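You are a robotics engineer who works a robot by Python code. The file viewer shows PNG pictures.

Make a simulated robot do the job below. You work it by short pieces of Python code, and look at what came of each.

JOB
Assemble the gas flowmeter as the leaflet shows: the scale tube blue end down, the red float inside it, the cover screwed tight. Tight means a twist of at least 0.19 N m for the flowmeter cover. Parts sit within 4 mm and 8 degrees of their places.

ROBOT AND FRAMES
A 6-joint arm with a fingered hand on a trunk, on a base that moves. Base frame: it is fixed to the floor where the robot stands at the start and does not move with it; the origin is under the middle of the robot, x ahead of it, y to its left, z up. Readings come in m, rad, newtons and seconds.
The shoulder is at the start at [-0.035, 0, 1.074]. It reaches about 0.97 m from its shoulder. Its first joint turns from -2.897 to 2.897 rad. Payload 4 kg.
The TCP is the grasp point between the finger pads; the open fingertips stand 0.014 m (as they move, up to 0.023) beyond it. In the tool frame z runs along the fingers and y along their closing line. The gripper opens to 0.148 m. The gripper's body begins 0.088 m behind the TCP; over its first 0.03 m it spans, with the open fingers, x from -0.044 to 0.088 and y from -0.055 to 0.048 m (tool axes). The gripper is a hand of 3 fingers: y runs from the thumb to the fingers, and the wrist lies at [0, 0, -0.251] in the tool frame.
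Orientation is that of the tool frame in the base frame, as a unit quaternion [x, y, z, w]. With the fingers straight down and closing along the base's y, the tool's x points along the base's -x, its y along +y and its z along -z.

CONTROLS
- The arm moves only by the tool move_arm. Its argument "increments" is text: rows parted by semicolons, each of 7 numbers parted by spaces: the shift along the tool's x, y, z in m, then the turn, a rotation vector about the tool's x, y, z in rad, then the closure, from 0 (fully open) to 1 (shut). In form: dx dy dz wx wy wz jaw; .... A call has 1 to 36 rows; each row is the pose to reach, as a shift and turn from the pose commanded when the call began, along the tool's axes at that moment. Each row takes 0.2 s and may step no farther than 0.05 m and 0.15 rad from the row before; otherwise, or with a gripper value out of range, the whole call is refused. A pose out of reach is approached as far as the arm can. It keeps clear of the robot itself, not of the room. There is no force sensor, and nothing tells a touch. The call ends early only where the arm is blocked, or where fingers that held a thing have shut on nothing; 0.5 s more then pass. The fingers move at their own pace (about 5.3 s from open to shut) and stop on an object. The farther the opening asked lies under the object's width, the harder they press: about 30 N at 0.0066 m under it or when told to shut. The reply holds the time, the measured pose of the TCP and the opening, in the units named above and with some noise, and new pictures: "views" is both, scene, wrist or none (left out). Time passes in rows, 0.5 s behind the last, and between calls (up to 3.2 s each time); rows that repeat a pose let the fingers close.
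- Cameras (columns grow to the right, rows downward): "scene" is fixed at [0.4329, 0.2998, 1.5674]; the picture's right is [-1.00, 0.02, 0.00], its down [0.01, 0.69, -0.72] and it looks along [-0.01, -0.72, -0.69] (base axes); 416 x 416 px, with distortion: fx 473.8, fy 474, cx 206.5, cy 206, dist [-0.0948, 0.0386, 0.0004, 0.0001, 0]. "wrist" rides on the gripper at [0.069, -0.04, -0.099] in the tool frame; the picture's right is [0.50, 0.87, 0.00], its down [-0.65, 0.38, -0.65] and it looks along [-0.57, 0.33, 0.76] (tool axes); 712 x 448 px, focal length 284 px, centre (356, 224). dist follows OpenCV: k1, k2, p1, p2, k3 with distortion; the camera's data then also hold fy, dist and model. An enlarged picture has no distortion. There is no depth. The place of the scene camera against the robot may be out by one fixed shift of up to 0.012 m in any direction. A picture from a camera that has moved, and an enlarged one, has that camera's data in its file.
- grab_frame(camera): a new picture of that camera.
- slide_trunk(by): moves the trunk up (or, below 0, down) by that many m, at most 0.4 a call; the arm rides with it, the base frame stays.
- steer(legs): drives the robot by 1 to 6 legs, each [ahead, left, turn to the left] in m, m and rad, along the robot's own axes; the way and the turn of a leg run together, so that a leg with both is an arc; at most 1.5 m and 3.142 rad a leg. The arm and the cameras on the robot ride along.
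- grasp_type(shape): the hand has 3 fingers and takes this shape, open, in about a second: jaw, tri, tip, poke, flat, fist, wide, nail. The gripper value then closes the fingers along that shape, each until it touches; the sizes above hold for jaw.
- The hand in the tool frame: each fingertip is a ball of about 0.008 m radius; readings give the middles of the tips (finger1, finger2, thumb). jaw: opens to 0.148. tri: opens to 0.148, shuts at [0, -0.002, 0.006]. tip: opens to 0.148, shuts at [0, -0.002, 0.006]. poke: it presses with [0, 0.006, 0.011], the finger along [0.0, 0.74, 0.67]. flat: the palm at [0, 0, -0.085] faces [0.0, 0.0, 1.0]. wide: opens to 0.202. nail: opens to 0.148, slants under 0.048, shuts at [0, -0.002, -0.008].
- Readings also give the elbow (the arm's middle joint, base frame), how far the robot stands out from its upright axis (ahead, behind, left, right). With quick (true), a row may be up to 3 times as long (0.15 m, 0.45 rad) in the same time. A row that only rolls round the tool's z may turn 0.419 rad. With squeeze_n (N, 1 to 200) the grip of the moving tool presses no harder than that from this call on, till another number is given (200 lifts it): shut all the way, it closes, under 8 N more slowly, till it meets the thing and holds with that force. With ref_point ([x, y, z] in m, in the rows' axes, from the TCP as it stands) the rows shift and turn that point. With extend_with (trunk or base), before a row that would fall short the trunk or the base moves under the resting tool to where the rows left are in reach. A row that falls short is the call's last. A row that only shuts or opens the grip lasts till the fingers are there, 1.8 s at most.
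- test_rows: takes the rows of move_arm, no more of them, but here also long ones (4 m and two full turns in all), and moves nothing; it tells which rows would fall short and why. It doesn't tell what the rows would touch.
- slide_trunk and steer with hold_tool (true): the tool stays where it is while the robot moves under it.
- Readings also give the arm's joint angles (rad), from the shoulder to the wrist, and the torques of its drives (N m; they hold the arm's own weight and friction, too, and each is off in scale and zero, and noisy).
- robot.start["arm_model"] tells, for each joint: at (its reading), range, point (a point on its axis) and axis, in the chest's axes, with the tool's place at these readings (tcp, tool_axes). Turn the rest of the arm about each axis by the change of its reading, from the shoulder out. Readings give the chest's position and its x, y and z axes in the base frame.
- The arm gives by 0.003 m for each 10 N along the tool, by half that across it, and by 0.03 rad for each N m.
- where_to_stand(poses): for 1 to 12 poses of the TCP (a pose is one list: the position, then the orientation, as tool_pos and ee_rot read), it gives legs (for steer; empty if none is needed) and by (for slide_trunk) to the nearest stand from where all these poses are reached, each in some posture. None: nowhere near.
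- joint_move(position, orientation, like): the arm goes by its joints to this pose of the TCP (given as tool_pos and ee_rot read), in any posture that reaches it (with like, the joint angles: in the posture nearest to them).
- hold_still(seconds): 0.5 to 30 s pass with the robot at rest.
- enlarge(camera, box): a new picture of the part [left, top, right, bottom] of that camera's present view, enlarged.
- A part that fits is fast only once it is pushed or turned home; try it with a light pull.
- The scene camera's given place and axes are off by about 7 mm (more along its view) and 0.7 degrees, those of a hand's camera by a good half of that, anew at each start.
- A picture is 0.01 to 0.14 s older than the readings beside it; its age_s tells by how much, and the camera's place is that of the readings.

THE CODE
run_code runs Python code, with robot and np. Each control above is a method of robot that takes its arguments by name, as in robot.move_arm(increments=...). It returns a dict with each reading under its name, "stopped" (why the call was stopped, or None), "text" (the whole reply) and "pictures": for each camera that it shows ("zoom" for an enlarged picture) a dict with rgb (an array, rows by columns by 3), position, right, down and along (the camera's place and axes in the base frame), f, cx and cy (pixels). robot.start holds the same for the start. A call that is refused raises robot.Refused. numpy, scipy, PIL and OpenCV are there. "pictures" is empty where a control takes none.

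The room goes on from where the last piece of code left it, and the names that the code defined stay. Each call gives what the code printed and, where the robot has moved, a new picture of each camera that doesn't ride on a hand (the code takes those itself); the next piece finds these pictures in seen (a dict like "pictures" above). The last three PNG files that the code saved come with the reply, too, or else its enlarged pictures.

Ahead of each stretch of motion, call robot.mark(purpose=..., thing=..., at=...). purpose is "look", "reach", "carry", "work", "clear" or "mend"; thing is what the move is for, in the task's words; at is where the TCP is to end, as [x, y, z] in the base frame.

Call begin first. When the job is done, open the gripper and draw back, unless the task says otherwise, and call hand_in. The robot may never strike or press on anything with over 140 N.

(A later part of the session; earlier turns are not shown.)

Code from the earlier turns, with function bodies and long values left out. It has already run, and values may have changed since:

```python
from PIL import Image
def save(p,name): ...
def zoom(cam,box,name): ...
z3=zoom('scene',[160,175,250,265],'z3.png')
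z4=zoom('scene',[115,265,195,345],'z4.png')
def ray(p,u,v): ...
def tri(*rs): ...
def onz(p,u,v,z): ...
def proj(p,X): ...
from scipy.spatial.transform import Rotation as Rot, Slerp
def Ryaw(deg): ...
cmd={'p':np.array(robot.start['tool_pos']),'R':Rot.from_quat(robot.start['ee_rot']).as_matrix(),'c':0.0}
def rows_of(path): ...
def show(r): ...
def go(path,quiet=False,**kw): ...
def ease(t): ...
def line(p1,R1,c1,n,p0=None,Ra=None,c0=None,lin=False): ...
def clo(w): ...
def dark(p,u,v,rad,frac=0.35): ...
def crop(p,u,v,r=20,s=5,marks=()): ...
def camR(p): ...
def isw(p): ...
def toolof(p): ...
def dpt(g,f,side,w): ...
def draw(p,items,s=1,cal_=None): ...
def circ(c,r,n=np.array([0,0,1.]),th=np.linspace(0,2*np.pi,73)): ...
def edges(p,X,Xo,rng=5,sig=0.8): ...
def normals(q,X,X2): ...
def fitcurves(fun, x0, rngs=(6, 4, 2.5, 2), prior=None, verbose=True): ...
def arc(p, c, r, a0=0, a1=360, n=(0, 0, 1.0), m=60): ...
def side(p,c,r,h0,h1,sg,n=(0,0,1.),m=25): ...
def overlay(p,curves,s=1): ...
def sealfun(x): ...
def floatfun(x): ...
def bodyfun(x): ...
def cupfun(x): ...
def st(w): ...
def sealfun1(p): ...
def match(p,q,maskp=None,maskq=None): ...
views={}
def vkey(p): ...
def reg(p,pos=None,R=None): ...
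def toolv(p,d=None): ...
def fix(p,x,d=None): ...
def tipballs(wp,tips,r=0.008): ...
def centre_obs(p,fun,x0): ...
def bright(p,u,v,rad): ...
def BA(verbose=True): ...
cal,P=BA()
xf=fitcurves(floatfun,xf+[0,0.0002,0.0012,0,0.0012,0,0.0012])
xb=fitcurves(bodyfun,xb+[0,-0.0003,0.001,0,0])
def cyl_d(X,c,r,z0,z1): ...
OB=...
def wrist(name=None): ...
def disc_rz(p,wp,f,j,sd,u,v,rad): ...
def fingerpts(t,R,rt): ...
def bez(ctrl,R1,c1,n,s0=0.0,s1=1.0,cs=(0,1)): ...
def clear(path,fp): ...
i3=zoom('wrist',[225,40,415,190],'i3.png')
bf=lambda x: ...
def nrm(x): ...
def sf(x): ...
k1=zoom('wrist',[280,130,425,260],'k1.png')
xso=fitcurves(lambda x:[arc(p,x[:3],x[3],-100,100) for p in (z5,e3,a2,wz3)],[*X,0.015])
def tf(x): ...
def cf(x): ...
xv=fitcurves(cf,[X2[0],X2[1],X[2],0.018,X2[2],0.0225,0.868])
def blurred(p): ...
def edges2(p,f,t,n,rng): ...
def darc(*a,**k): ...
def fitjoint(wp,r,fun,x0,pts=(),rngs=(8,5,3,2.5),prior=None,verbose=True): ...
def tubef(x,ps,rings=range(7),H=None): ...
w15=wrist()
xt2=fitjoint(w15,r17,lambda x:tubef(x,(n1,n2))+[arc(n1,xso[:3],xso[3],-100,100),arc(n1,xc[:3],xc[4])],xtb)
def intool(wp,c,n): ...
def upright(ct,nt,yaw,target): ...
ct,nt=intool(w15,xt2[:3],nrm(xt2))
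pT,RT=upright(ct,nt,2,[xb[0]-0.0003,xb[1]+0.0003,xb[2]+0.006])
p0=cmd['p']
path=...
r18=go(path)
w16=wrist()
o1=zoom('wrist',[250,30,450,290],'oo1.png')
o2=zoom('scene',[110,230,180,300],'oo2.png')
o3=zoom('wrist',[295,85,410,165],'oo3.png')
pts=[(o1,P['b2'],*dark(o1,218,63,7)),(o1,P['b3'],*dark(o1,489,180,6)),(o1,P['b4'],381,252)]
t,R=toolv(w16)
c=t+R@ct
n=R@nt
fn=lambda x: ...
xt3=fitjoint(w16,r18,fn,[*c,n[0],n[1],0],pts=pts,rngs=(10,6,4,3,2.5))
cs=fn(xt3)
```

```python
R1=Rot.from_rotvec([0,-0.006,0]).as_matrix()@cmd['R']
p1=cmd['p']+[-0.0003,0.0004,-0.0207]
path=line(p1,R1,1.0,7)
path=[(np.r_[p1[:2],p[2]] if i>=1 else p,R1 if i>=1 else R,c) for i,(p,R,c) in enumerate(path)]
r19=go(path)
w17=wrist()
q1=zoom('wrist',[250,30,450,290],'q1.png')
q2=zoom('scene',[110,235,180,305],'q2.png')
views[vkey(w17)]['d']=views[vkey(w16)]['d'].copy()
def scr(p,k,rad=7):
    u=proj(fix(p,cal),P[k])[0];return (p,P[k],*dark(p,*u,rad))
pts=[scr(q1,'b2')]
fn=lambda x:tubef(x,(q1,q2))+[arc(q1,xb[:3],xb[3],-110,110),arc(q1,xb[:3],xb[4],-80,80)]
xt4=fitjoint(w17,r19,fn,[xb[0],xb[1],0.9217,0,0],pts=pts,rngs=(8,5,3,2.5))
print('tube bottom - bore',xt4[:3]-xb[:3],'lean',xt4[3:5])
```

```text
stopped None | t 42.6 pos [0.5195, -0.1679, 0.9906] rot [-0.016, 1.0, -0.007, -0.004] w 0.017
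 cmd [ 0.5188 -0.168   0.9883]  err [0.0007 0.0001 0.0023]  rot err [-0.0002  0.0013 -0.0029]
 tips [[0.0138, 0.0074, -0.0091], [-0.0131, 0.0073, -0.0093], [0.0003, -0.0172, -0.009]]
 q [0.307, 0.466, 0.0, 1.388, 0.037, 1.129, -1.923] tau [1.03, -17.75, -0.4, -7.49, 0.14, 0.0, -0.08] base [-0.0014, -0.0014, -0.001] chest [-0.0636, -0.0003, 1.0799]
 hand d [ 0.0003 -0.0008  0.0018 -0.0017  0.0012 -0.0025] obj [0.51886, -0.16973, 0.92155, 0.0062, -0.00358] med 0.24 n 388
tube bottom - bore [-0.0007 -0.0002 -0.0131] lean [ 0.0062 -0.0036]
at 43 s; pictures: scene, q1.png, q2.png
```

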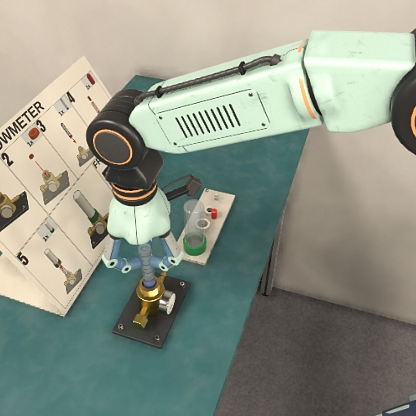

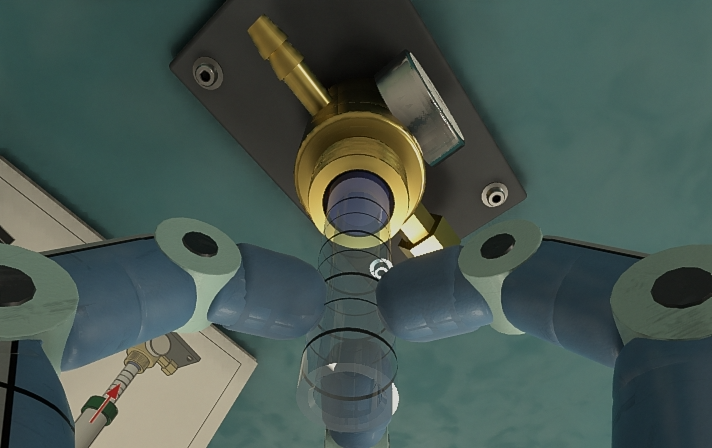

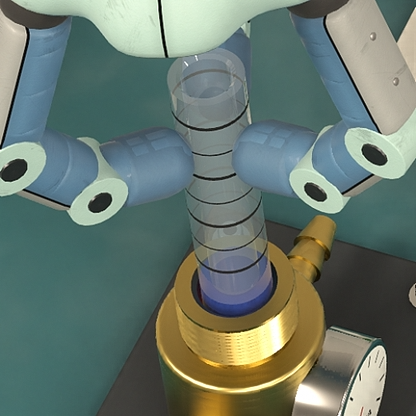

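```python
OB['tube']=(xb,0.010,0.92,1.0217);OB['socket']=(xso,0.015,0.868,0.880)
p0=cmd['p'].copy();pf=np.array([xf[0]-0.0002,xf[1]+0.0001,0.8768])
rel=[(p0+[0,0,0.0008],cmd['R'],clo(0.022)),(p0+[0,0,0.001],cmd['R'],clo(0.028)),(p0+[0,0,0.002],cmd['R'],clo(0.034))]
sv=dict(cmd);cmd['p']=rel[-1][0];cmd['c']=rel[-1][2]
path=bez([p0+[0,0,0.08],p0+[0,0,0.11],p0+[-0.02,-0.04,0.10],[pf[0],pf[1],1.07],[pf[0],pf[1],1.04],[pf[0],pf[1],0.98],pf],Ryaw(-29),clo(0.026),22,0.2,0.7,cs=(0.3,0.6))
cmd.update(sv);path=rel+path
clear(path[3:],lambda p,R,c:fingerpts(p,R,0.007+0.074*(1-c)))
print(np.array([p for p,_,_ in path]))
print(robot.test_rows(increments=rows_of(path))['text'])
```

```text
{'cup': 1.8, 'float': 4.8, 'peg': 13.6, 'pin': 13.5, 'tube': 3.3, 'cover': 45.8, 'body': 56.7, 'socket': 4.5}
[[ 0.5188 -0.168   0.9891]
 [ 0.5188 -0.168   0.9893]
 [ 0.5188 -0.168   0.9903]
 [ 0.5188 -0.168   0.993 ]
 [ 0.5188 -0.168   1.0007]
 [ 0.5188 -0.1682  1.013 ]
 [ 0.5184 -0.1689  1.0293]
 [ 0.5166 -0.1724  1.0487]
 [ 0.5104 -0.1844  1.0667]
 [ 0.4995 -0.2054  1.0753]
 [ 0.4869 -0.2296  1.0768]
 [ 0.4736 -0.2552  1.0744]
 [ 0.4599 -0.2812  1.069 ]
 [ 0.4463 -0.3071  1.0606]
 [ 0.4334 -0.3319  1.0485]
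 [ 0.4219 -0.3537  1.0316]
 [ 0.4135 -0.3696  1.0092]
 [ 0.409  -0.3781  0.9836]
 [ 0.4073 -0.3815  0.9585]
 [ 0.4067 -0.3826  0.9357]
 [ 0.4065 -0.3829  0.9158]
 [ 0.4065 -0.3829  0.8995]
 [ 0.4065 -0.3829  0.8872]
 [ 0.4065 -0.3829  0.8795]
 [ 0.4065 -0.3829  0.8768]]
every row is in reach
fingertips at the last pose, as now bent (base frame): [[0.399, -0.371, 0.887], [0.421, -0.384, 0.887], [0.398, -0.398, 0.887]]
at 43 s; pictures: scene
```

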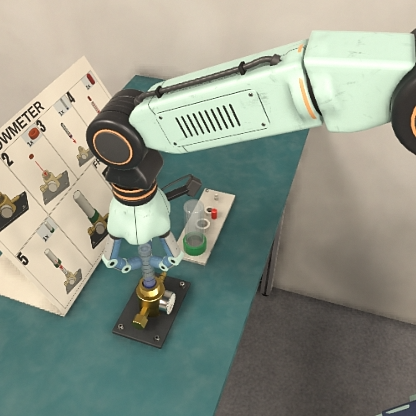

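```python
robot.mark(purpose='clear',thing='scale tube',at=[p0[0],p0[1],1.036])
r20=go(rel+line([p0[0],p0[1]-0.0005,1.036],cmd['R'],clo(0.036),5,p0=rel[-1][0],c0=rel[-1][2]))
w18=wrist()
s1=zoom('wrist',[270,60,440,240],'s1.png');s2=zoom('scene',[110,235,180,305],'s2.png')
p0=cmd['p'].copy()
path=bez([p0+[0,0,0.025],p0+[-0.03,-0.06,0.035],[pf[0],pf[1],1.05],[pf[0],pf[1],1.02],[pf[0],pf[1],0.97],pf],Ryaw(-29),clo(0.024),19,0.05,0.65,cs=(0.1,0.5))
clear(path,lambda p,R,c:fingerpts(p,R,0.007+0.074*(1-c)))
robot.mark(purpose='reach',thing='red float',at=pf.tolist())
r21=go(path)
w19=wrist()
t1=zoom('wrist',[250,140,460,300],'t1.png');t2=zoom('scene',[180,170,250,240],'t2.png');t3=zoom('scene',[110,235,180,305],'t3.png')
```

```text
stopped None | t 45.2 pos [0.5183, -0.1693, 1.0365] rot [-0.016, 1.0, -0.007, -0.004] w 0.0353
 cmd [ 0.5188 -0.1685  1.036 ]  err [-0.0005 -0.0008  0.0005]  rot err [-0.0002  0.0013 -0.0029]
 tips [[0.0226, 0.0132, -0.0081], [-0.0217, 0.0131, -0.0086], [-0.0001, -0.0254, -0.0077]]
 q [0.312, 0.428, 0.0, 1.316, 0.035, 1.239, -1.923] tau [1.38, -18.29, -0.47, -8.29, 0.14, 0.15, -0.12] base [-0.0014, -0.0014, -0.001] chest [-0.0635, -0.0003, 1.0799]
{'cup': 1.4, 'float': 3.8, 'peg': 14.0, 'pin': 13.9, 'tube': 20.0, 'cover': 44.8, 'body': 102.7, 'socket': 4.6}
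stopped None | t 49.4 pos [0.4061, -0.3841, 0.8778] rot [0.25, 0.968, 0.0, 0.002] w 0.0238
 cmd [ 0.4065 -0.3829  0.8768]  err [-0.0004 -0.0012  0.001 ]  rot err [-0.001  -0.0039  0.0007]
 tips [[0.0177, 0.0097, -0.008], [-0.0175, 0.01, -0.0085], [-0.0001, -0.0198, -0.0077]]
 q [0.735, 0.651, 0.0, 1.466, 0.147, 0.901, -1.885] tau [1.87, -19.26, -0.46, -7.26, 0.12, 0.15, -0.09] base [-0.0014, -0.0014, -0.001] chest [-0.0635, -0.0003, 1.0799]
at 49 s; pictures: scene, t1.png, t2.png, t3.png
```

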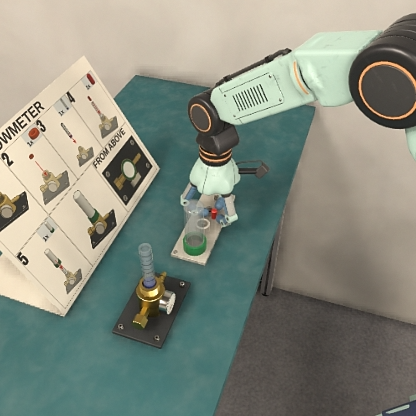

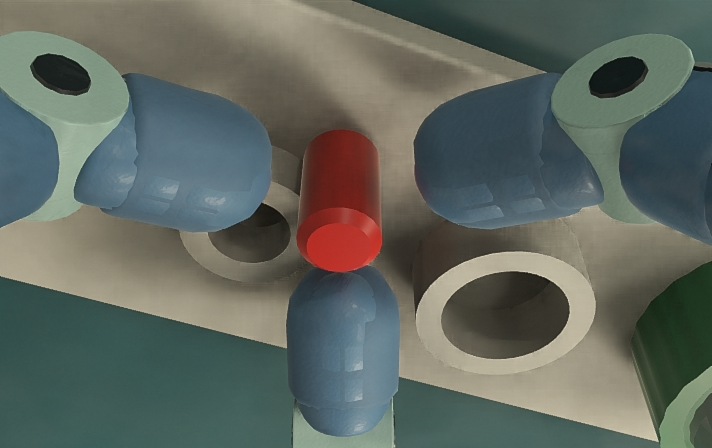

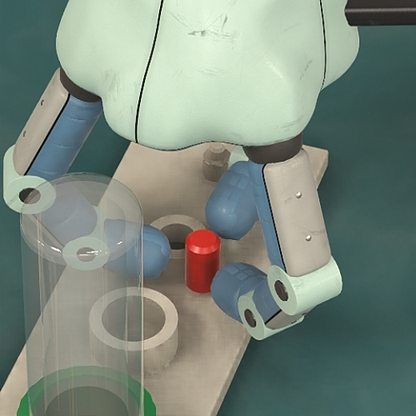

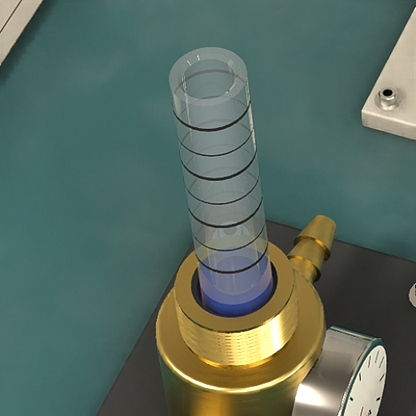

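```python
def flf(x,ps,full=True):
    n=nrm(x);c=np.array(x[:3]);out=[]   # c: top centre
    for p in ps:
        out+=[arc(p,c,0.00451,0,360,n,40),arc(p,c-n*0.00177,0.0059,-60,60,n,20),arc(p,c-n*0.0207,0.0059,-70,70,n,25)]
        out+=[side(p,c,0.0059,-0.02,-0.003 if full else -0.014,s,n,20 if full else 10) for s in (1,-1)]
    return out
xf1=fitjoint(w19,r21,lambda x:flf(x,(t1,t2))+[arc(t1,xso[:3],xso[3]),arc(t1,xso[:3],0.0105)],[*xf[:3],0,0])
print(intool(w19,xf1[:3],nrm(xf1)))
views[vkey(w18)]['d']=views[vkey(w17)]['d']*[1,1,0,1,1,1]
fn=lambda x:tubef(x,(s1,s2,t3))+[arc(s1,xb[:3],xb[3],-110,110),arc(s1,xb[:3],xb[4],-80,80)]
xt5=fitjoint(w18,r20,fn,[*xt4[:3],0,0],pts=[scr(s1,'b2',9)])
ttop=xt5[:3]+0.1*nrm(xt5);print('tube top',ttop)
```

```text
hand d [ 0.0002  0.0005 -0.0002 -0.0002 -0.0023  0.0007] obj [0.40683, -0.38295, 0.89009, -0.0043, 0.00466] med 0.27 n 372
(array([-0.0004, -0.0004, -0.0135]), array([ 0.0039,  0.0029, -1.    ]))
 hand d [-0.0002 -0.0004  0.0006 -0.0025  0.0019 -0.0059] obj [0.5189, -0.16976, 0.92152, 0.00096, -0.00219] med 0.25 n 579
tube top [ 0.519  -0.17    1.0215]
at 49 s; pictures: none, as the robot has not moved
```

```python
r22=go([(cmd['p']+[0.0002,-0.0001,0],cmd['R'],1.0)],squeeze_n=5)
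w20=wrist()
u1=zoom('wrist',[280,160,425,270],'u1.png');u2=zoom('scene',[180,170,250,240],'u2.png')
views[vkey(w20)]['d']=views[vkey(w19)]['d'].copy()
xf2=fitjoint(w20,r22,lambda x:flf(x,(u1,u2),False)+[arc(u1,xso[:3],xso[3],90,300),arc(u1,xso[:3],0.0105,90,300)],xf1,rngs=(14,8,5,3,2))
print(intool(w20,xf2[:3],nrm(xf2)))
```

```text
stopped None | t 50.5 pos [0.4065, -0.3841, 0.8776] rot [0.25, 0.968, 0.0, 0.002] w 0.0092
 cmd [ 0.4067 -0.383   0.8768]  err [-0.0002 -0.0011  0.0008]  rot err [-0.001  -0.0039  0.0007]
 tips [[0.0103, 0.0057, -0.0079], [-0.0098, 0.0044, -0.0088], [-0.0005, -0.0125, -0.0091]]
 q [0.733, 0.653, 0.0, 1.466, 0.147, 0.901, -1.883] tau [2.45, -19.65, -0.57, -7.09, 0.13, 0.06, -0.11] base [-0.0014, -0.0014, -0.001] chest [-0.0635, -0.0003, 1.0799]
 hand d [-0.0001  0.0003 -0.0001  0.0029 -0.0021 -0.0012] obj [0.40621, -0.38329, 0.89077, -0.00507, -0.00766] med 0.31 n 261
(array([ 0.0001, -0.0007, -0.0141]), array([ 0.0003, -0.0056, -1.    ]))
at 51 s; pictures: scene, u1.png, u2.png
```

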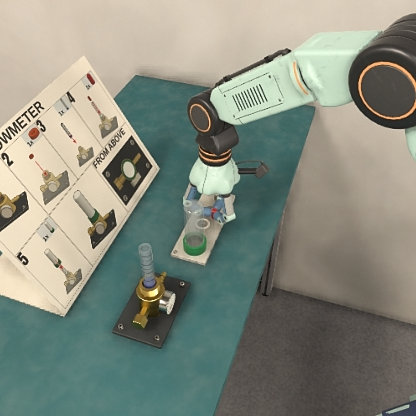

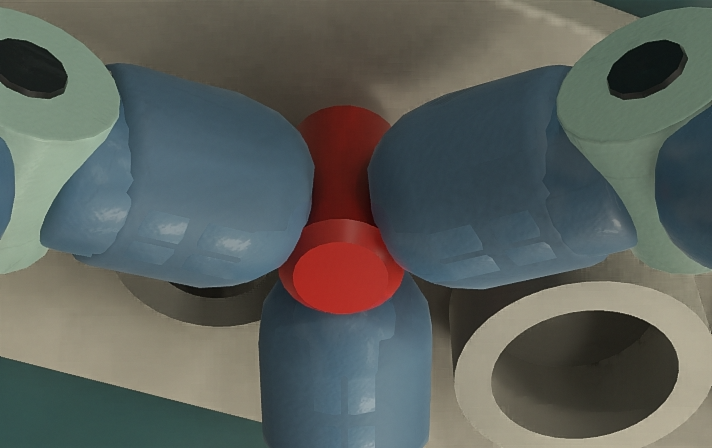

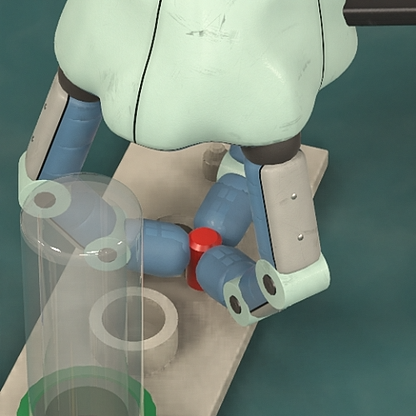

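```python
cf_,nf_=intool(w20,xf2[:3],nrm(xf2))
RT=Ryaw(4);pT=ttop+[-0.0005,0.0003,0.006+0.022]-RT@cf_;p0=cmd['p'].copy();print(pT)
path=bez([p0+[0,0,0.09],p0+[0,0,0.15],p0+[0,0,0.19],pT+[-0.03,-0.06,0.045],pT+[0,0,0.04],pT+[0,0,0.025],pT],RT,1.0,20,0.35,0.9)
clear(path,lambda p,R,c:fingerpts(p,R,0.012))
clear(path,lambda p,R,c:{'t':p+(cf_-np.outer(np.linspace(0.0,0.013,5),nf_))@R.T})
robot.mark(purpose='carry',thing='red float',at=(pT-[0,0,0.0125]).tolist())
r23=go(path)
w21=wrist()
v1=zoom('wrist',[285,140,420,265],'v1.png');v2=zoom('scene',[108,215,178,285],'v2.png');v3=zoom('wrist',[255,35,455,200],'v3.png')
```

```text
[ 0.5185 -0.169   1.0355]
{'cup': 2.3, 'float': -3.0, 'peg': 18.7, 'pin': 18.5, 'tube': 12.8, 'cover': 45.0, 'body': 99.5, 'socket': 6.7}
{'cup': -2.3, 'float': -14.4, 'peg': 42.4, 'pin': 44.4, 'tube': 5.8, 'cover': 51.6, 'body': 92.5, 'socket': 13.5}
stopped None | t 54.8 pos [0.5183, -0.1699, 1.0357] rot [-0.035, 0.999, 0.002, 0.001] w 0.0094
 cmd [ 0.5185 -0.169   1.0355]  err [-0.0002 -0.0009  0.0002]  rot err [ 0.0041 -0.0019  0.0002]
 tips [[0.0115, 0.0044, -0.0093], [-0.0098, 0.0044, -0.0088], [0.0001, -0.0135, -0.008]]
 q [0.323, 0.426, 0.0, 1.319, 0.061, 1.236, -1.977] tau [1.31, -18.56, -0.55, -7.79, 0.2, 0.0, -0.12] base [-0.0014, -0.0014, -0.001] chest [-0.0635, -0.0002, 1.0799]
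at 55 s; pictures: scene, v1.png, v2.png, v3.png
```

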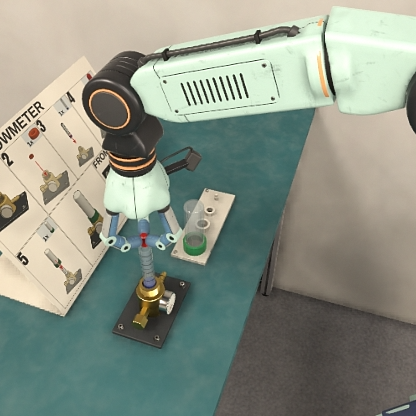

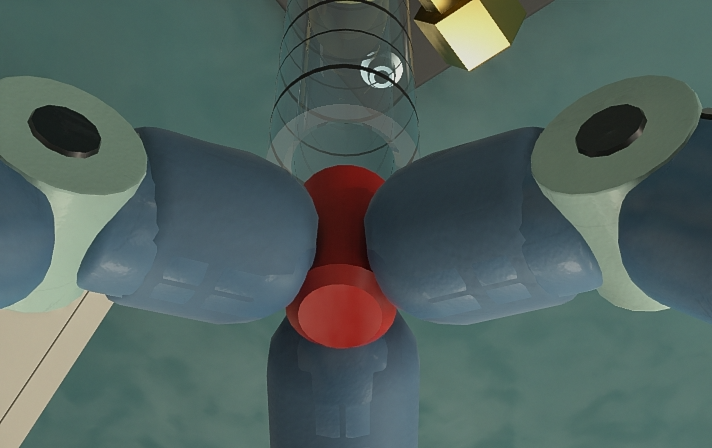

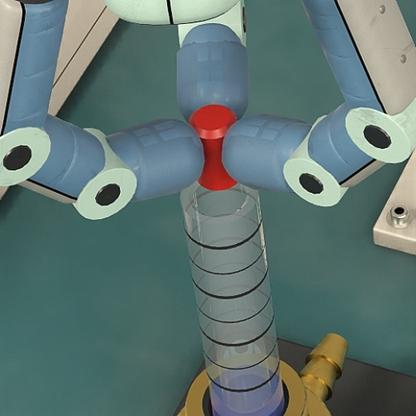

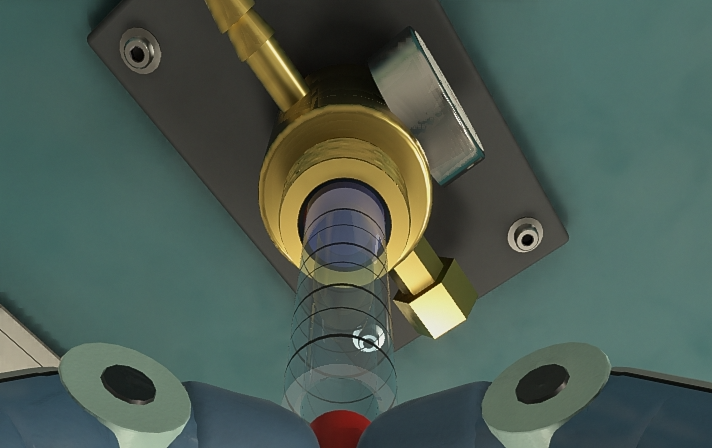

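```python
pts=[(v3,P['b2'],*dark(v3,138,53,9)),(v3,P['b3'],*dark(v3,527,239,8))]
def flf2(x,ps):
    n=nrm(x);c=np.array(x[:3]);out=[]
    for p in ps: out+=[arc(p,c,0.00451,0,360,n,40),arc(p,c-n*0.00177,0.0059,-35,35,n,20),arc(p,c-n*0.0207,0.0059,-55,55,n,30)]
    return out
fitjoint(w21,r23,lambda x:tubef(xt5,(v3,)),[],pts=pts)
t,R=toolv(w21)
fn=lambda x:flf2(x,(v1,v2))+tubef(x[5:],(v3,v2))+tubef(x[5:],(v1,),(5,6))+[arc(v1,np.array(x[5:8])+0.1*nrm(x[5:]),0.0099,-70,70)]
xx=fitjoint(w21,r23,fn,[*(t+R@cf_),0,0,*xt5],pts=pts)
fb=xx[:3]-0.022*nrm(xx);tt=xx[5:8]+0.1*nrm(xx[5:]);print('float bottom - tube top',fb-tt,'lean',xx[3:5])
cs=fn(xx)
Image.fromarray(np.hstack([overlay(v1,cs,2)[:832,450:950],overlay(v2,cs,4)[350:1182,600:1200]])).save('o1.png')
```

```text
hand d [-0.     -0.0001  0.0001  0.0035  0.0007 -0.0038] obj [] med 0.24 n 154
 hand d [-0.0001 -0.0001  0.0005  0.003   0.0005 -0.0038] obj [0.5182, -0.17029, 1.05046, -0.00288, -0.02402, 0.51901, -0.16978, 0.92161, -0.00059, -0.00151] med 0.24 n 598
float bottom - tube top [-0.0007  0.0002  0.0069] lean [-0.0029 -0.024 ]
at 55 s; pictures: o1.png
```

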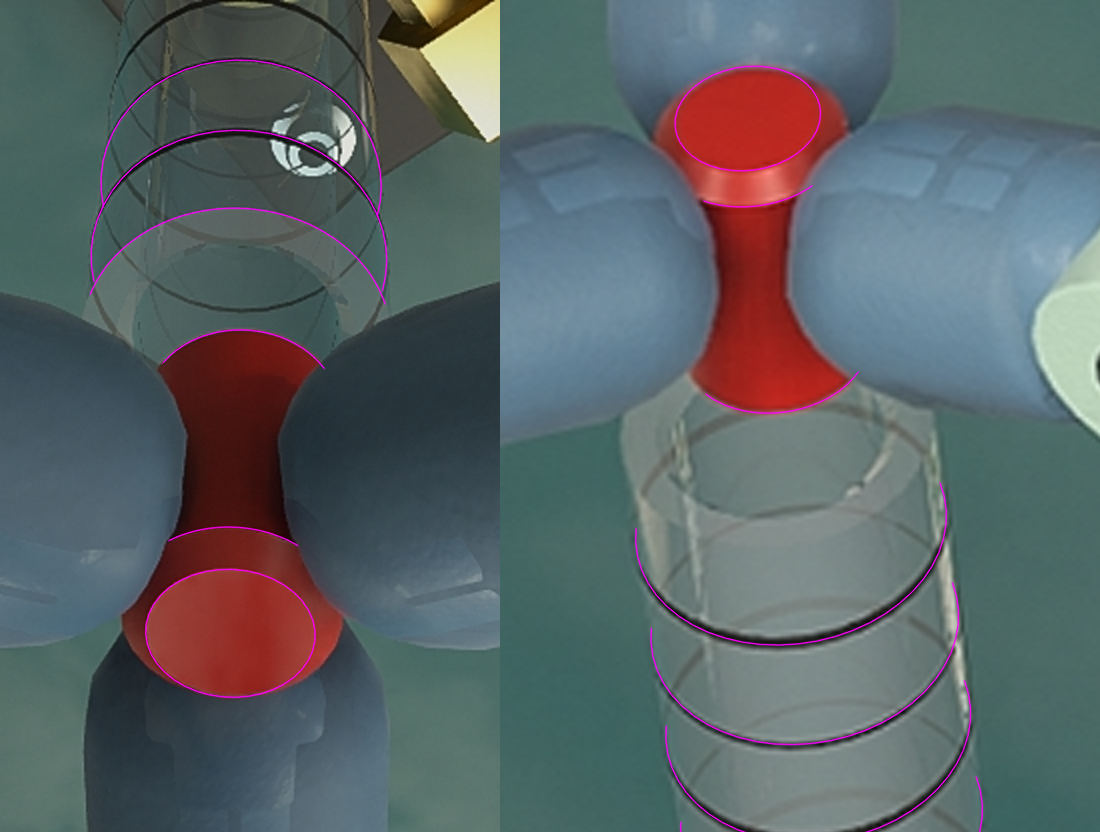

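```python
p1=cmd['p']+[0.0008,0.0,-0.0137]
path=[(np.r_[p1[:2],p[2]],R,c) for p,R,c in line(p1,cmd['R'],1.0,5)]
r24=go(path)
w22=wrist()
y1=zoom('wrist',[285,140,420,265],'y1.png');y2=zoom('scene',[108,215,178,285],'y2.png');y3=zoom('wrist',[255,35,455,200],'y3.png')
views[vkey(w22)]['d']=views[vkey(w21)]['d'].copy()
pts=[scr(y3,'b2',10),scr(y3,'b3',9)]
fn=lambda x:flf2(x,(y1,y2))+tubef(x[5:],(y3,y2))+tubef(x[5:],(y1,),(5,6))
xx2=fitjoint(w22,r24,fn,xx+np.r_[0.0008,0,-0.0137,np.zeros(7)],pts=pts)
fb=xx2[:3]-0.022*nrm(xx2);tt=xx2[5:8]+0.1*nrm(xx2[5:]);print('float bottom - tube top',fb-tt,'lean',xx2[3:5])
```

```text
stopped None | t 56.0 pos [0.5192, -0.1697, 1.0232] rot [-0.035, 0.999, 0.002, 0.001] w 0.0102
 cmd [ 0.5193 -0.169   1.0218]  err [-0.0001 -0.0007  0.0014]  rot err [ 0.0041 -0.0019  0.0002]
 tips [[0.0115, 0.0044, -0.0093], [-0.0098, 0.0044, -0.0088], [0.0001, -0.0135, -0.008]]
 q [0.321, 0.44, 0.0, 1.335, 0.061, 1.208, -1.977] tau [1.12, -17.98, -0.48, -7.8, 0.18, 0.0, -0.11] base [-0.0014, -0.0014, -0.001] chest [-0.0635, -0.0003, 1.0799]
 hand d [ 0.0004 -0.0006  0.0012  0.0048  0.0005 -0.0032] obj [0.51947, -0.17098, 1.03763, -0.0012, -0.04043, 0.51894, -0.16986, 0.92147, 0.001, -0.00186] med 0.26 n 527
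float bottom - tube top [ 0.0005 -0.     -0.0058] lean [-0.0012 -0.0404]
at 56 s; pictures: scene, y1.png, y2.png, y3.png
```

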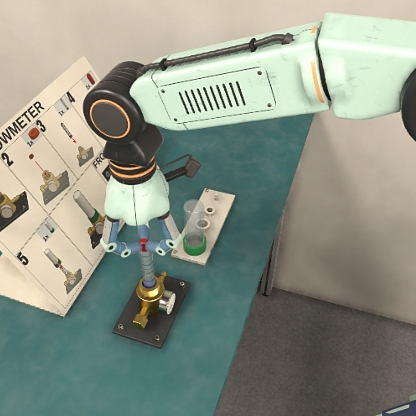

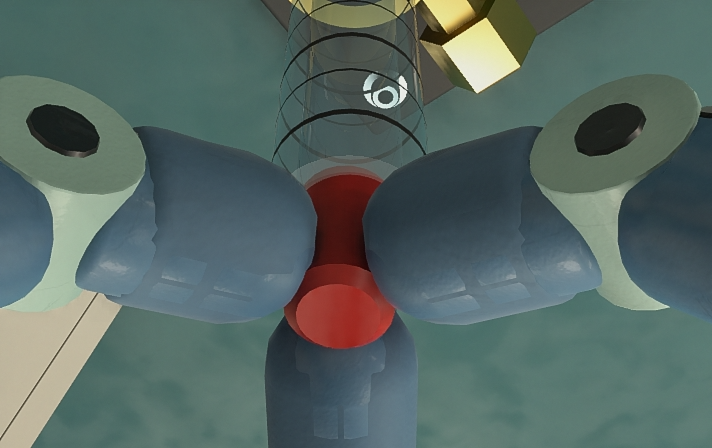

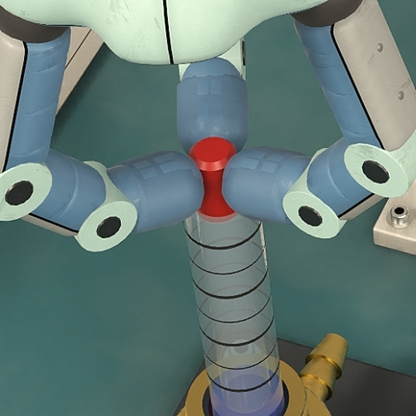

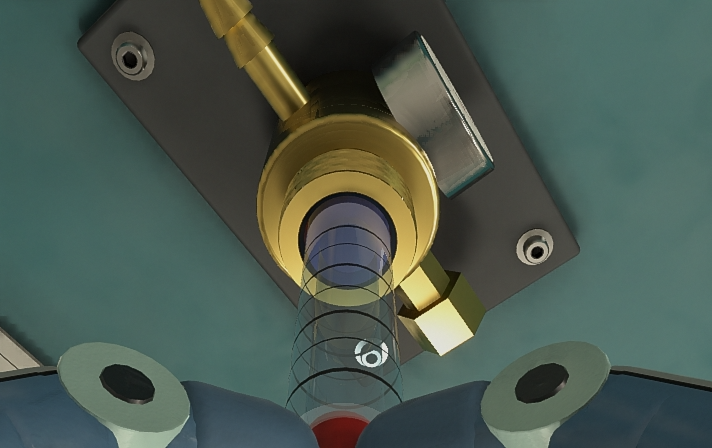

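```python
p0=cmd['p'].copy()
robot.mark(purpose='clear',thing='red float',at=(p0+[0,0,0.025]).tolist())
rel=[(p0+[-0.0002,0.0003,0.001],cmd['R'],clo(0.012)),(p0+[-0.0002,0.0003,0.0012],cmd['R'],clo(0.018)),(p0+[-0.0002,0.0003,0.0015],cmd['R'],clo(0.024))]
r25=go(rel+line(p0+[0,0,0.025],cmd['R'],clo(0.044),4,p0=rel[-1][0],c0=rel[-1][2]))
w23=wrist()
A1=zoom('wrist',[270,60,440,240],'A1.png');A2=zoom('scene',[110,235,180,305],'A2.png')
```

```text
stopped None | t 58.4 pos [0.5189, -0.1701, 1.0471] rot [-0.035, 0.999, 0.002, 0.001] w 0.0468
 cmd [ 0.5193 -0.169   1.0468]  err [-0.0004 -0.0011  0.0003]  rot err [ 0.0041 -0.0019  0.0002]
 tips [[0.0256, 0.0153, -0.0081], [-0.0264, 0.0147, -0.009], [0.0002, -0.0295, -0.0077]]
 q [0.325, 0.422, 0.0, 1.293, 0.061, 1.267, -1.976] tau [1.15, -17.77, -0.52, -8.28, 0.18, 0.15, -0.11] base [-0.0014, -0.0014, -0.001] chest [-0.0636, -0.0003, 1.0799]
at 58 s; pictures: scene, A1.png, A2.png
```

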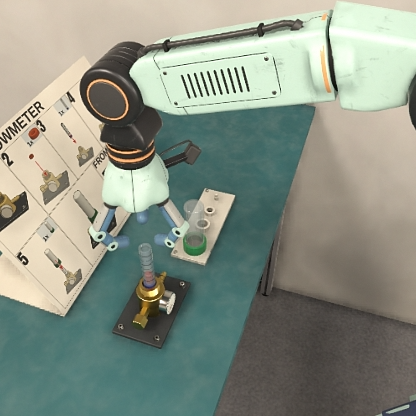

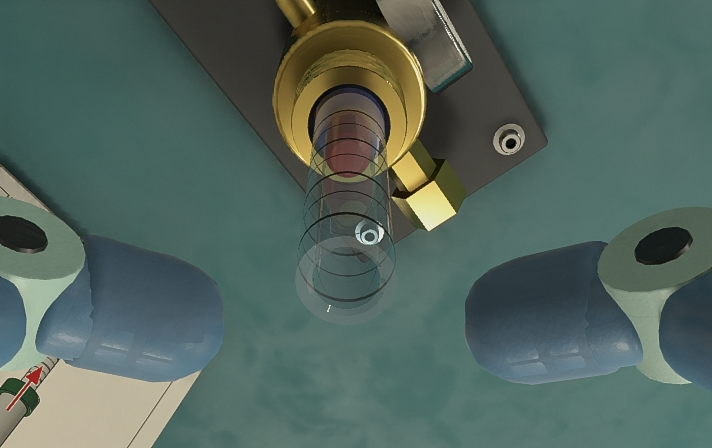

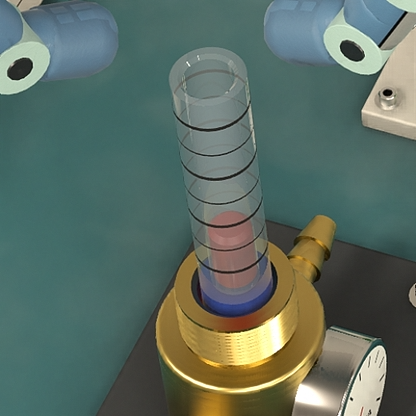

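```python
xfl=fitcurves(lambda x:[arc(A2,[x[0],-0.1698,x[1]],0.0059,100,260),side(A2,[x[0],-0.1698,x[1]],0.0059,-0.018,0,1),side(A2,[x[0],-0.1698,x[1]],0.0059,-0.018,0,-1),arc(A2,[0.519,-0.1698,x[2]],0.0099,-60,60)],[0.519,0.958,0.9377])
xsh=fitcurves(lambda x:[arc(p,[xb[0],xb[1],x[0]],x[1],-70,70) for p in (z4,k1,o3,i3)],[0.9187,0.017])
p0=cmd['p'].copy();pc=np.array([xv[0]-0.0003,xv[1]+0.0005,0.9395])
path=bez([p0+[-0.005,-0.01,0.008],[pc[0],pc[1],1.06],[pc[0],pc[1],1.03],[pc[0],pc[1],1.0],[pc[0],pc[1],0.97],pc],Ryaw(20),clo(0.047),15,0.0,0.6,cs=(0,0.1))
clear(path,lambda p,R,c:fingerpts(p,R,0.031))
robot.mark(purpose='reach',thing='cover',at=pc.tolist())
r26=go(path)
w24=wrist()
B1=zoom('wrist',[235,60,475,310],'B1.png');B2=zoom('scene',[158,190,228,260],'B2.png')
```

```text
fit [0.51869, 0.95873, 0.93741] med 0.23 n 170
  fit [0.91899, 0.01685] med 0.27 n 240
{'cup': 83.5, 'float': 76.4, 'peg': 117.9, 'pin': 117.1, 'tube': 28.2, 'cover': 2.9, 'body': 67.1, 'socket': 61.3}
stopped None | t 61.7 pos [0.4447, -0.3042, 0.9394] rot [-0.173, 0.985, 0.001, 0.003] w 0.0482
 cmd [ 0.446  -0.3032  0.9395]  err [-0.0013 -0.001  -0.0001]  rot err [ 0.003  -0.0056 -0.0013]
 tips [[0.0263, 0.0164, -0.008], [-0.0276, 0.0155, -0.0079], [0.0003, -0.0314, -0.0083]]
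 q [0.592, 0.511, 0.0, 1.499, 0.119, 0.991, -2.569] tau [2.01, -18.71, -0.46, -7.33, 0.18, -0.02, -0.1] base [-0.0014, -0.0014, -0.001] chest [-0.0635, -0.0003, 1.0799]
at 62 s; pictures: scene, B1.png, B2.png
```

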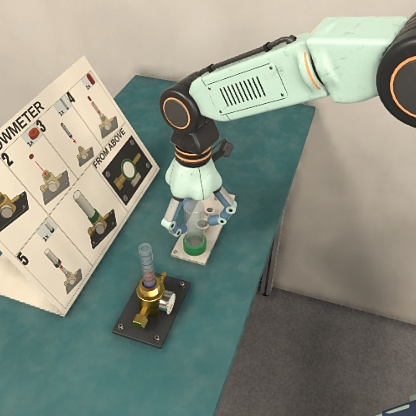

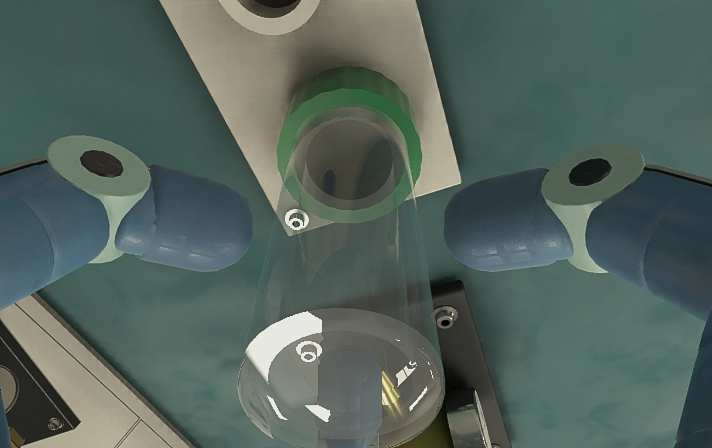

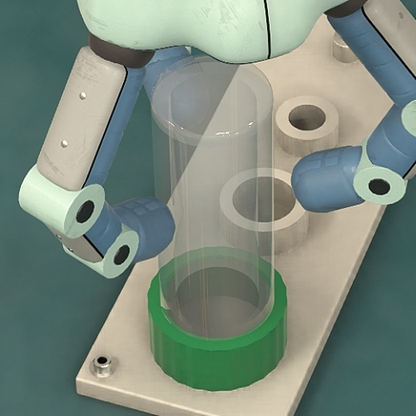

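```python
def covf(x,ps,G=None):
    n=nrm(x);c=np.array(x[:3]);out=[];rc,ht,rt=CG if G is None else G
    for p in ps:
        out+=[arc(p,c,0.0225,-80,80,n,50),arc(p,c+0.02*n,0.0225,-120,120,n,60),arc(p,c+ht*n,rt,115,245,n,40)]
        out+=[side(p,c,rc,0.025,0.102,s,n,40) for s in (1,-1)]
    return out
pts=[(B1,P['screw near'],296,222),(B1,P['b2'],307,356),(B1,P['b1'],*dark(B1,446,322,6))]
xcv=fitjoint(w24,r26,lambda x:covf([x[0],x[1],x[2],0,0],(B1,B2,z3),x[3:]),[xv[0],xv[1],0.868,0.0184,0.109,0.018],pts=pts)
CG=xcv[3:];xc0=np.r_[xcv[:3],0,0];print(intool(w24,xc0[:3]+[0,0,0.08],nrm(xc0)))
cs=covf(xc0,(B1,B2))
Image.fromarray(np.hstack([overlay(B1,cs,2)[64:,400:1000],overlay(B2,cs,2)[:,200:700]])).save('o1.png')
t,R=toolv(w24);dp=xc0[:3]-(t+R@np.array([0,-0.0007,0]));dp[2]=0;print(dp)
r27=go([(cmd['p']+dp,cmd['R'],1.0)],squeeze_n=12)
w25=wrist();views[vkey(w25)]['d']=views[vkey(w24)]['d'].copy()
C1=zoom('wrist',[235,60,475,320],'C1.png');C2=zoom('scene',[158,190,228,260],'C2.png')
xc1=fitjoint(w25,r27,lambda x:covf(x,(C1,C2)),xc0,pts=[scr(C1,'b1',6)]);print(intool(w25,xc1[:3],nrm(xc1)))
```

```text
hand d [ 0.0002  0.0006  0.0001  0.0006 -0.0041 -0.0016] obj [0.44639, -0.30313, 0.86897, 0.01828, 0.10941, 0.01867] med 0.38 n 670
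(array([ 0.    , -0.0006, -0.0094]), array([-0.0041, -0.0009, -1.    ]))
[-0.0001  0.0001  0.    ]
stopped None | t 63.2 pos [0.4447, -0.3043, 0.9392] rot [-0.173, 0.985, 0.001, 0.003] w 0.0335
 cmd [ 0.4459 -0.3031  0.9395]  err [-0.0012 -0.0012 -0.0003]  rot err [ 0.003  -0.0056 -0.0013]
 tips [[0.0198, 0.0112, -0.0086], [-0.0197, 0.011, -0.0093], [0.0003, -0.0243, -0.0094]]
 q [0.592, 0.511, 0.0, 1.499, 0.119, 0.99, -2.569] tau [2.03, -18.96, -0.55, -7.72, 0.17, 0.02, -0.11] base [-0.0014, -0.0014, -0.001] chest [-0.0635, -0.0003, 1.0799]
 hand d [ 0.0004  0.0002 -0.0004  0.0018 -0.0032 -0.0019] obj [0.44595, -0.3028, 0.86956, 0.00894, -0.0107] med 0.41 n 446
(array([0.0006, 0.0002, 0.0696]), array([-0.0084, -0.0125, -0.9999]))
at 63 s; pictures: scene, o1.png, C1.png, C2.png
```

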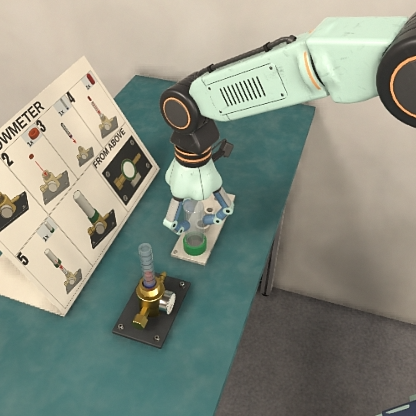

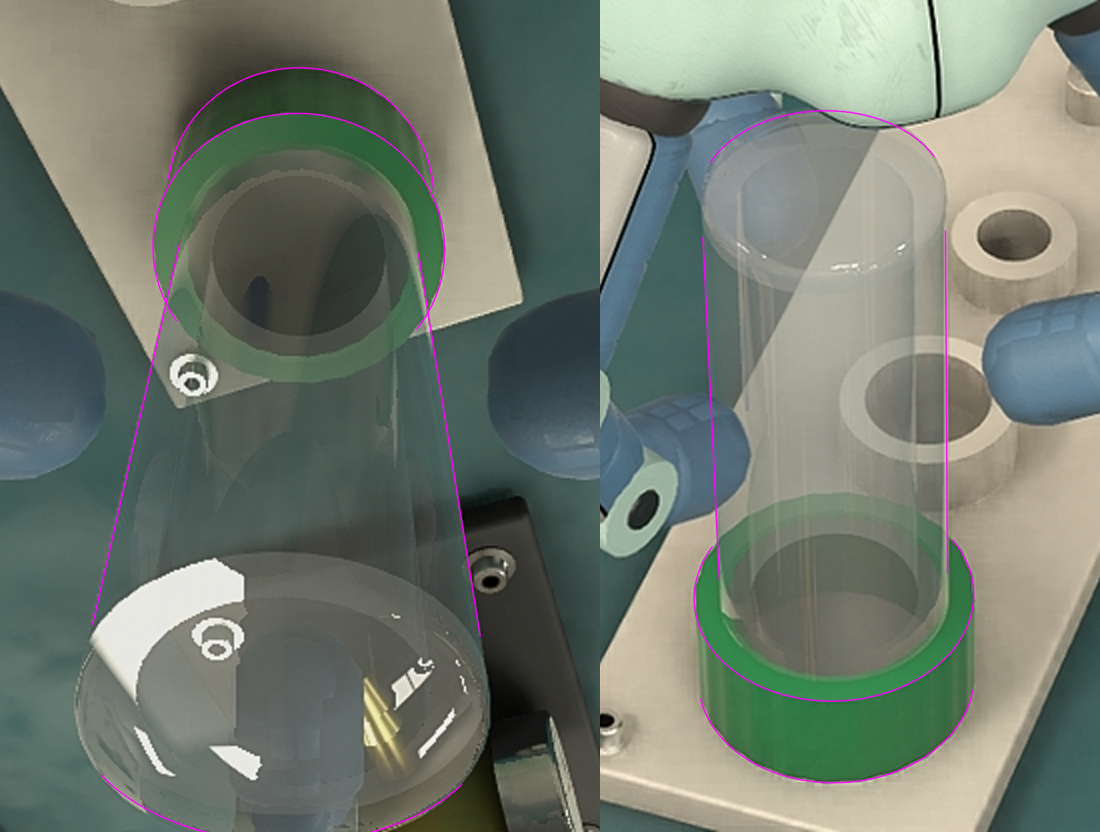

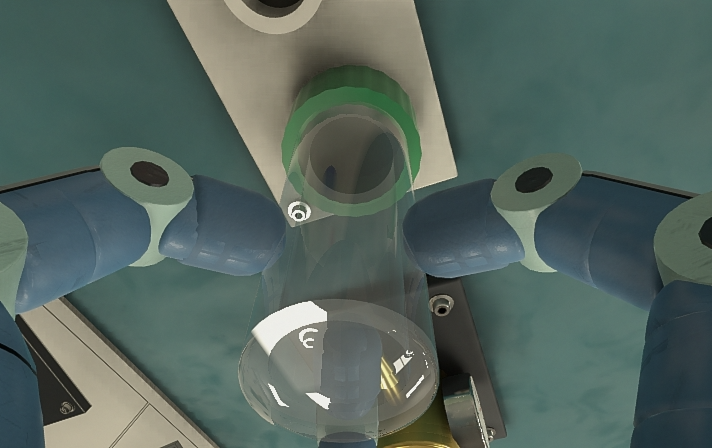

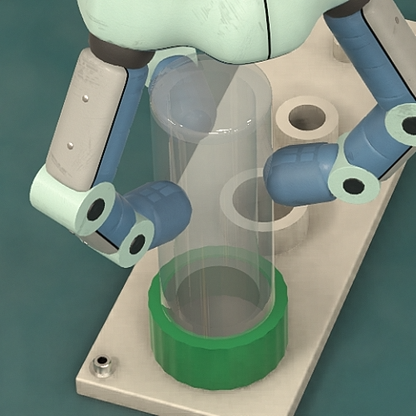

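```python
cc,nc=intool(w25,xc1[:3],nrm(xc1))
pT,RT=upright(cc,nc,55,[xb[0]-0.0003,xb[1]+0.0002,1.0217+0.007]);p0=cmd['p'].copy();print(pT)
path=bez([p0+[0,0,0.08],p0+[0,0,0.16],p0+[0.01,0.02,0.2],pT+[-0.01,-0.02,0.045],pT+[0,0,0.03],pT],RT,1.0,19,0.15,0.85)
th=np.linspace(0,2*np.pi,24)
def cvpts(p,R,c): return {'c':np.vstack([circ(p+R@(cc+nc*h),0.0225,R@nc,th) for h in (0,0.02,0.05,0.08)])}
print('gap to tube',min(cyl_d(cvpts(*q)['c'],*OB['tube']).min() for q in path));print(np.array([p for p,_,_ in path])[-10:])
print(robot.test_rows(increments=rows_of(path))['text'])
robot.mark(purpose='carry',thing='cover',at=[float(pT[0]),float(pT[1]),0.993])
r28=go(path)
w26=wrist()
D1=zoom('wrist',[235,40,475,320],'D1.png');D2=zoom('scene',[100,195,180,275],'D2.png');D3=zoom('wrist',[290,80,420,190],'D3.png')
```

```text
[ 0.5187 -0.169   1.0983]
gap to tube 0.014013344817378154
[[ 0.4621 -0.2732  1.0992]
 [ 0.4711 -0.2566  1.1142]
 [ 0.4813 -0.2379  1.1237]
 [ 0.4917 -0.219   1.1282]
 [ 0.5013 -0.2014  1.1284]
 [ 0.5095 -0.1862  1.1247]
 [ 0.5154 -0.1752  1.1172]
 [ 0.5181 -0.1701  1.1077]
 [ 0.5187 -0.1691  1.1008]
 [ 0.5187 -0.169   1.0983]]
every row is in reach
fingertips at the last pose, as now bent (base frame): [[0.498, -0.18, 1.108], [0.52, -0.147, 1.108], [0.538, -0.183, 1.109]]
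stopped None | t 67.4 pos [0.5186, -0.17, 1.0996] rot [-0.462, 0.887, -0.005, 0.01] w 0.0323
 cmd [ 0.5187 -0.169   1.0983]  err [-0.0001 -0.001   0.0013]  rot err [ 0.0006 -0.0073  0.0005]
 tips [[0.0198, 0.0112, -0.0086], [-0.0197, 0.011, -0.0093], [0.0003, -0.0243, -0.0094]]
 q [0.332, 0.386, 0.0, 1.206, 0.063, 1.372, -2.868] tau [1.27, -18.64, -0.49, -8.35, 0.24, -0.05, -0.12] base [-0.0014, -0.0014, -0.001] chest [-0.0634, -0.0003, 1.0799]
at 67 s; pictures: scene, D1.png, D2.png, D3.png
```

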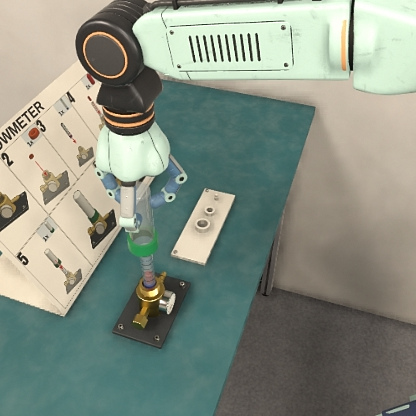

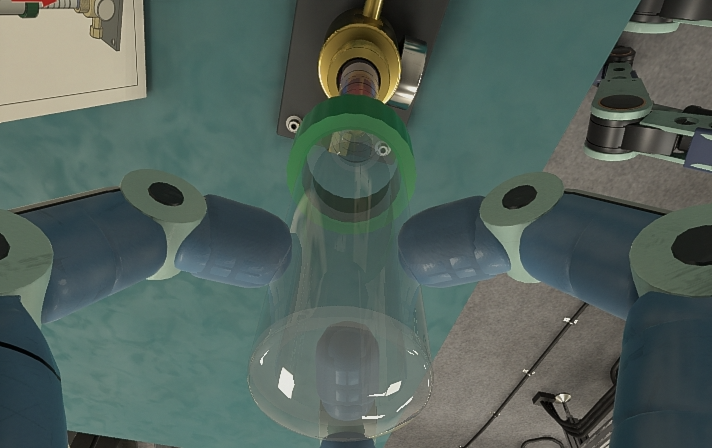

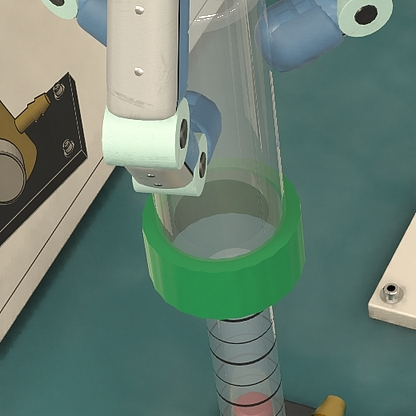

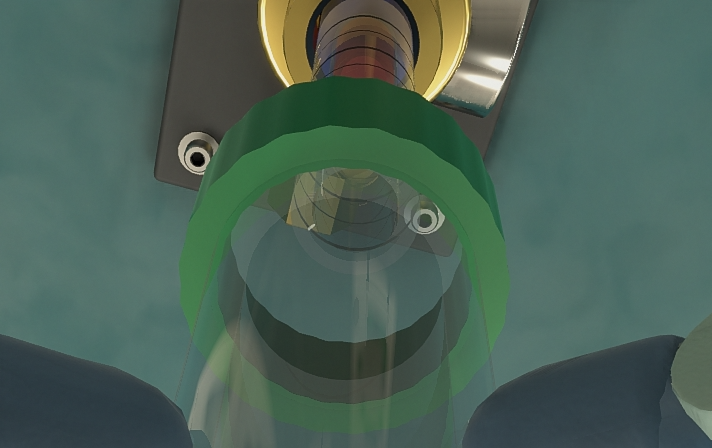

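```python
D4=zoom('wrist',[290,0,420,110],'D4.png')
pts=[(D3,P['b4'],*dark(D3,197,160,10)),(D3,P['b3'],425,221),scr(D4,'b2',12),scr(D4,'b1',12)]
fitjoint(w26,r28,lambda x:[],[],pts=pts)
t,R=toolv(w26);n=R@nc
xc2=fitjoint(w26,r28,lambda x:covf(x,(D1,D2,D3)),[*(t+R@cc),n[0],n[1]],pts=pts,rngs=(10,6,4,3,2.5))
print(intool(w26,xc2[:3],nrm(xc2)));print('cover bottom - body',xc2[:3]-xb[:3],'lean',xc2[3:5])
cs=covf(xc2,(D1,D2,D3))
Image.fromarray(np.hstack([overlay(D1,cs,2)[64:,400:1000],overlay(D2,cs,2)[:,200:700]])).save('o1.png')
```

```text
Traceback (most recent call last):
  File "code56", line 2, in <module>
    pts=[(D3,P['b4'],*dark(D3,197,160,10)),(D3,P['b3'],425,221),scr(D4,'b2',12),scr(D4,'b1',12)]
                                                                ~~~^^^^^^^^^^^^
  File "code44", line 11, in scr
    u=proj(fix(p,cal),P[k])[0];return (p,P[k],*dark(p,*u,rad))
                                               ~~~~^^^^^^^^^^
  File "code10", line 8, in dark
    lo=np.percentile(g[m],5);hi=np.percentile(g[m],80)
IndexError: index -1 is out of bounds for axis 0 with size 0
at 67 s; pictures: D4.png
```

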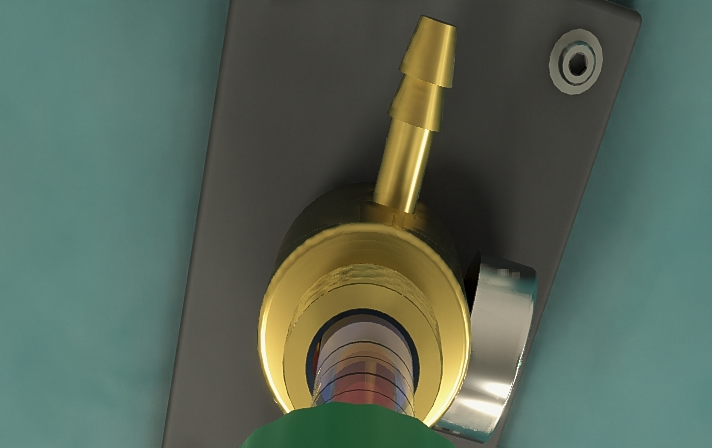

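```python
pts=[(D3,P['b4'],*dark(D3,197,160,10)),(D3,P['b3'],425,221),(D4,P['b1'],*dark(D4,578,65,14))]
fitjoint(w26,r28,lambda x:[],[],pts=pts)
t,R=toolv(w26);n=R@nc
xc2=fitjoint(w26,r28,lambda x:covf(x,(D1,D2,D3))+[arc(D4,xb[:3],xb[4],-90,90)],[*(t+R@cc),n[0],n[1]],pts=pts,rngs=(10,6,4,3,2.5))
print(intool(w26,xc2[:3],nrm(xc2)));print('cover bottom - body',xc2[:3]-xb[:3],'lean',xc2[3:5])
cs=covf(xc2,(D1,D2,D3))
Image.fromarray(np.hstack([overlay(D1,cs,2)[64:,400:1000],overlay(D2,cs,2)[:,200:700]])).save('o1.png')
```

```text
hand d [ 0.0008 -0.0011 -0.0002 -0.0002 -0.0029 -0.0028] obj [] med 0.26 n 12
 hand d [ 0.0004 -0.0008 -0.0004 -0.001  -0.0046 -0.0028] obj [0.52015, -0.16958, 1.02803, -0.00806, -0.00849] med 0.4 n 585
(array([-0.0001,  0.0005,  0.0699]), array([ 0.0014, -0.0152, -0.9999]))
cover bottom - body [ 0.0006 -0.      0.0933] lean [-0.0081 -0.0085]
at 67 s; pictures: o1.png
```

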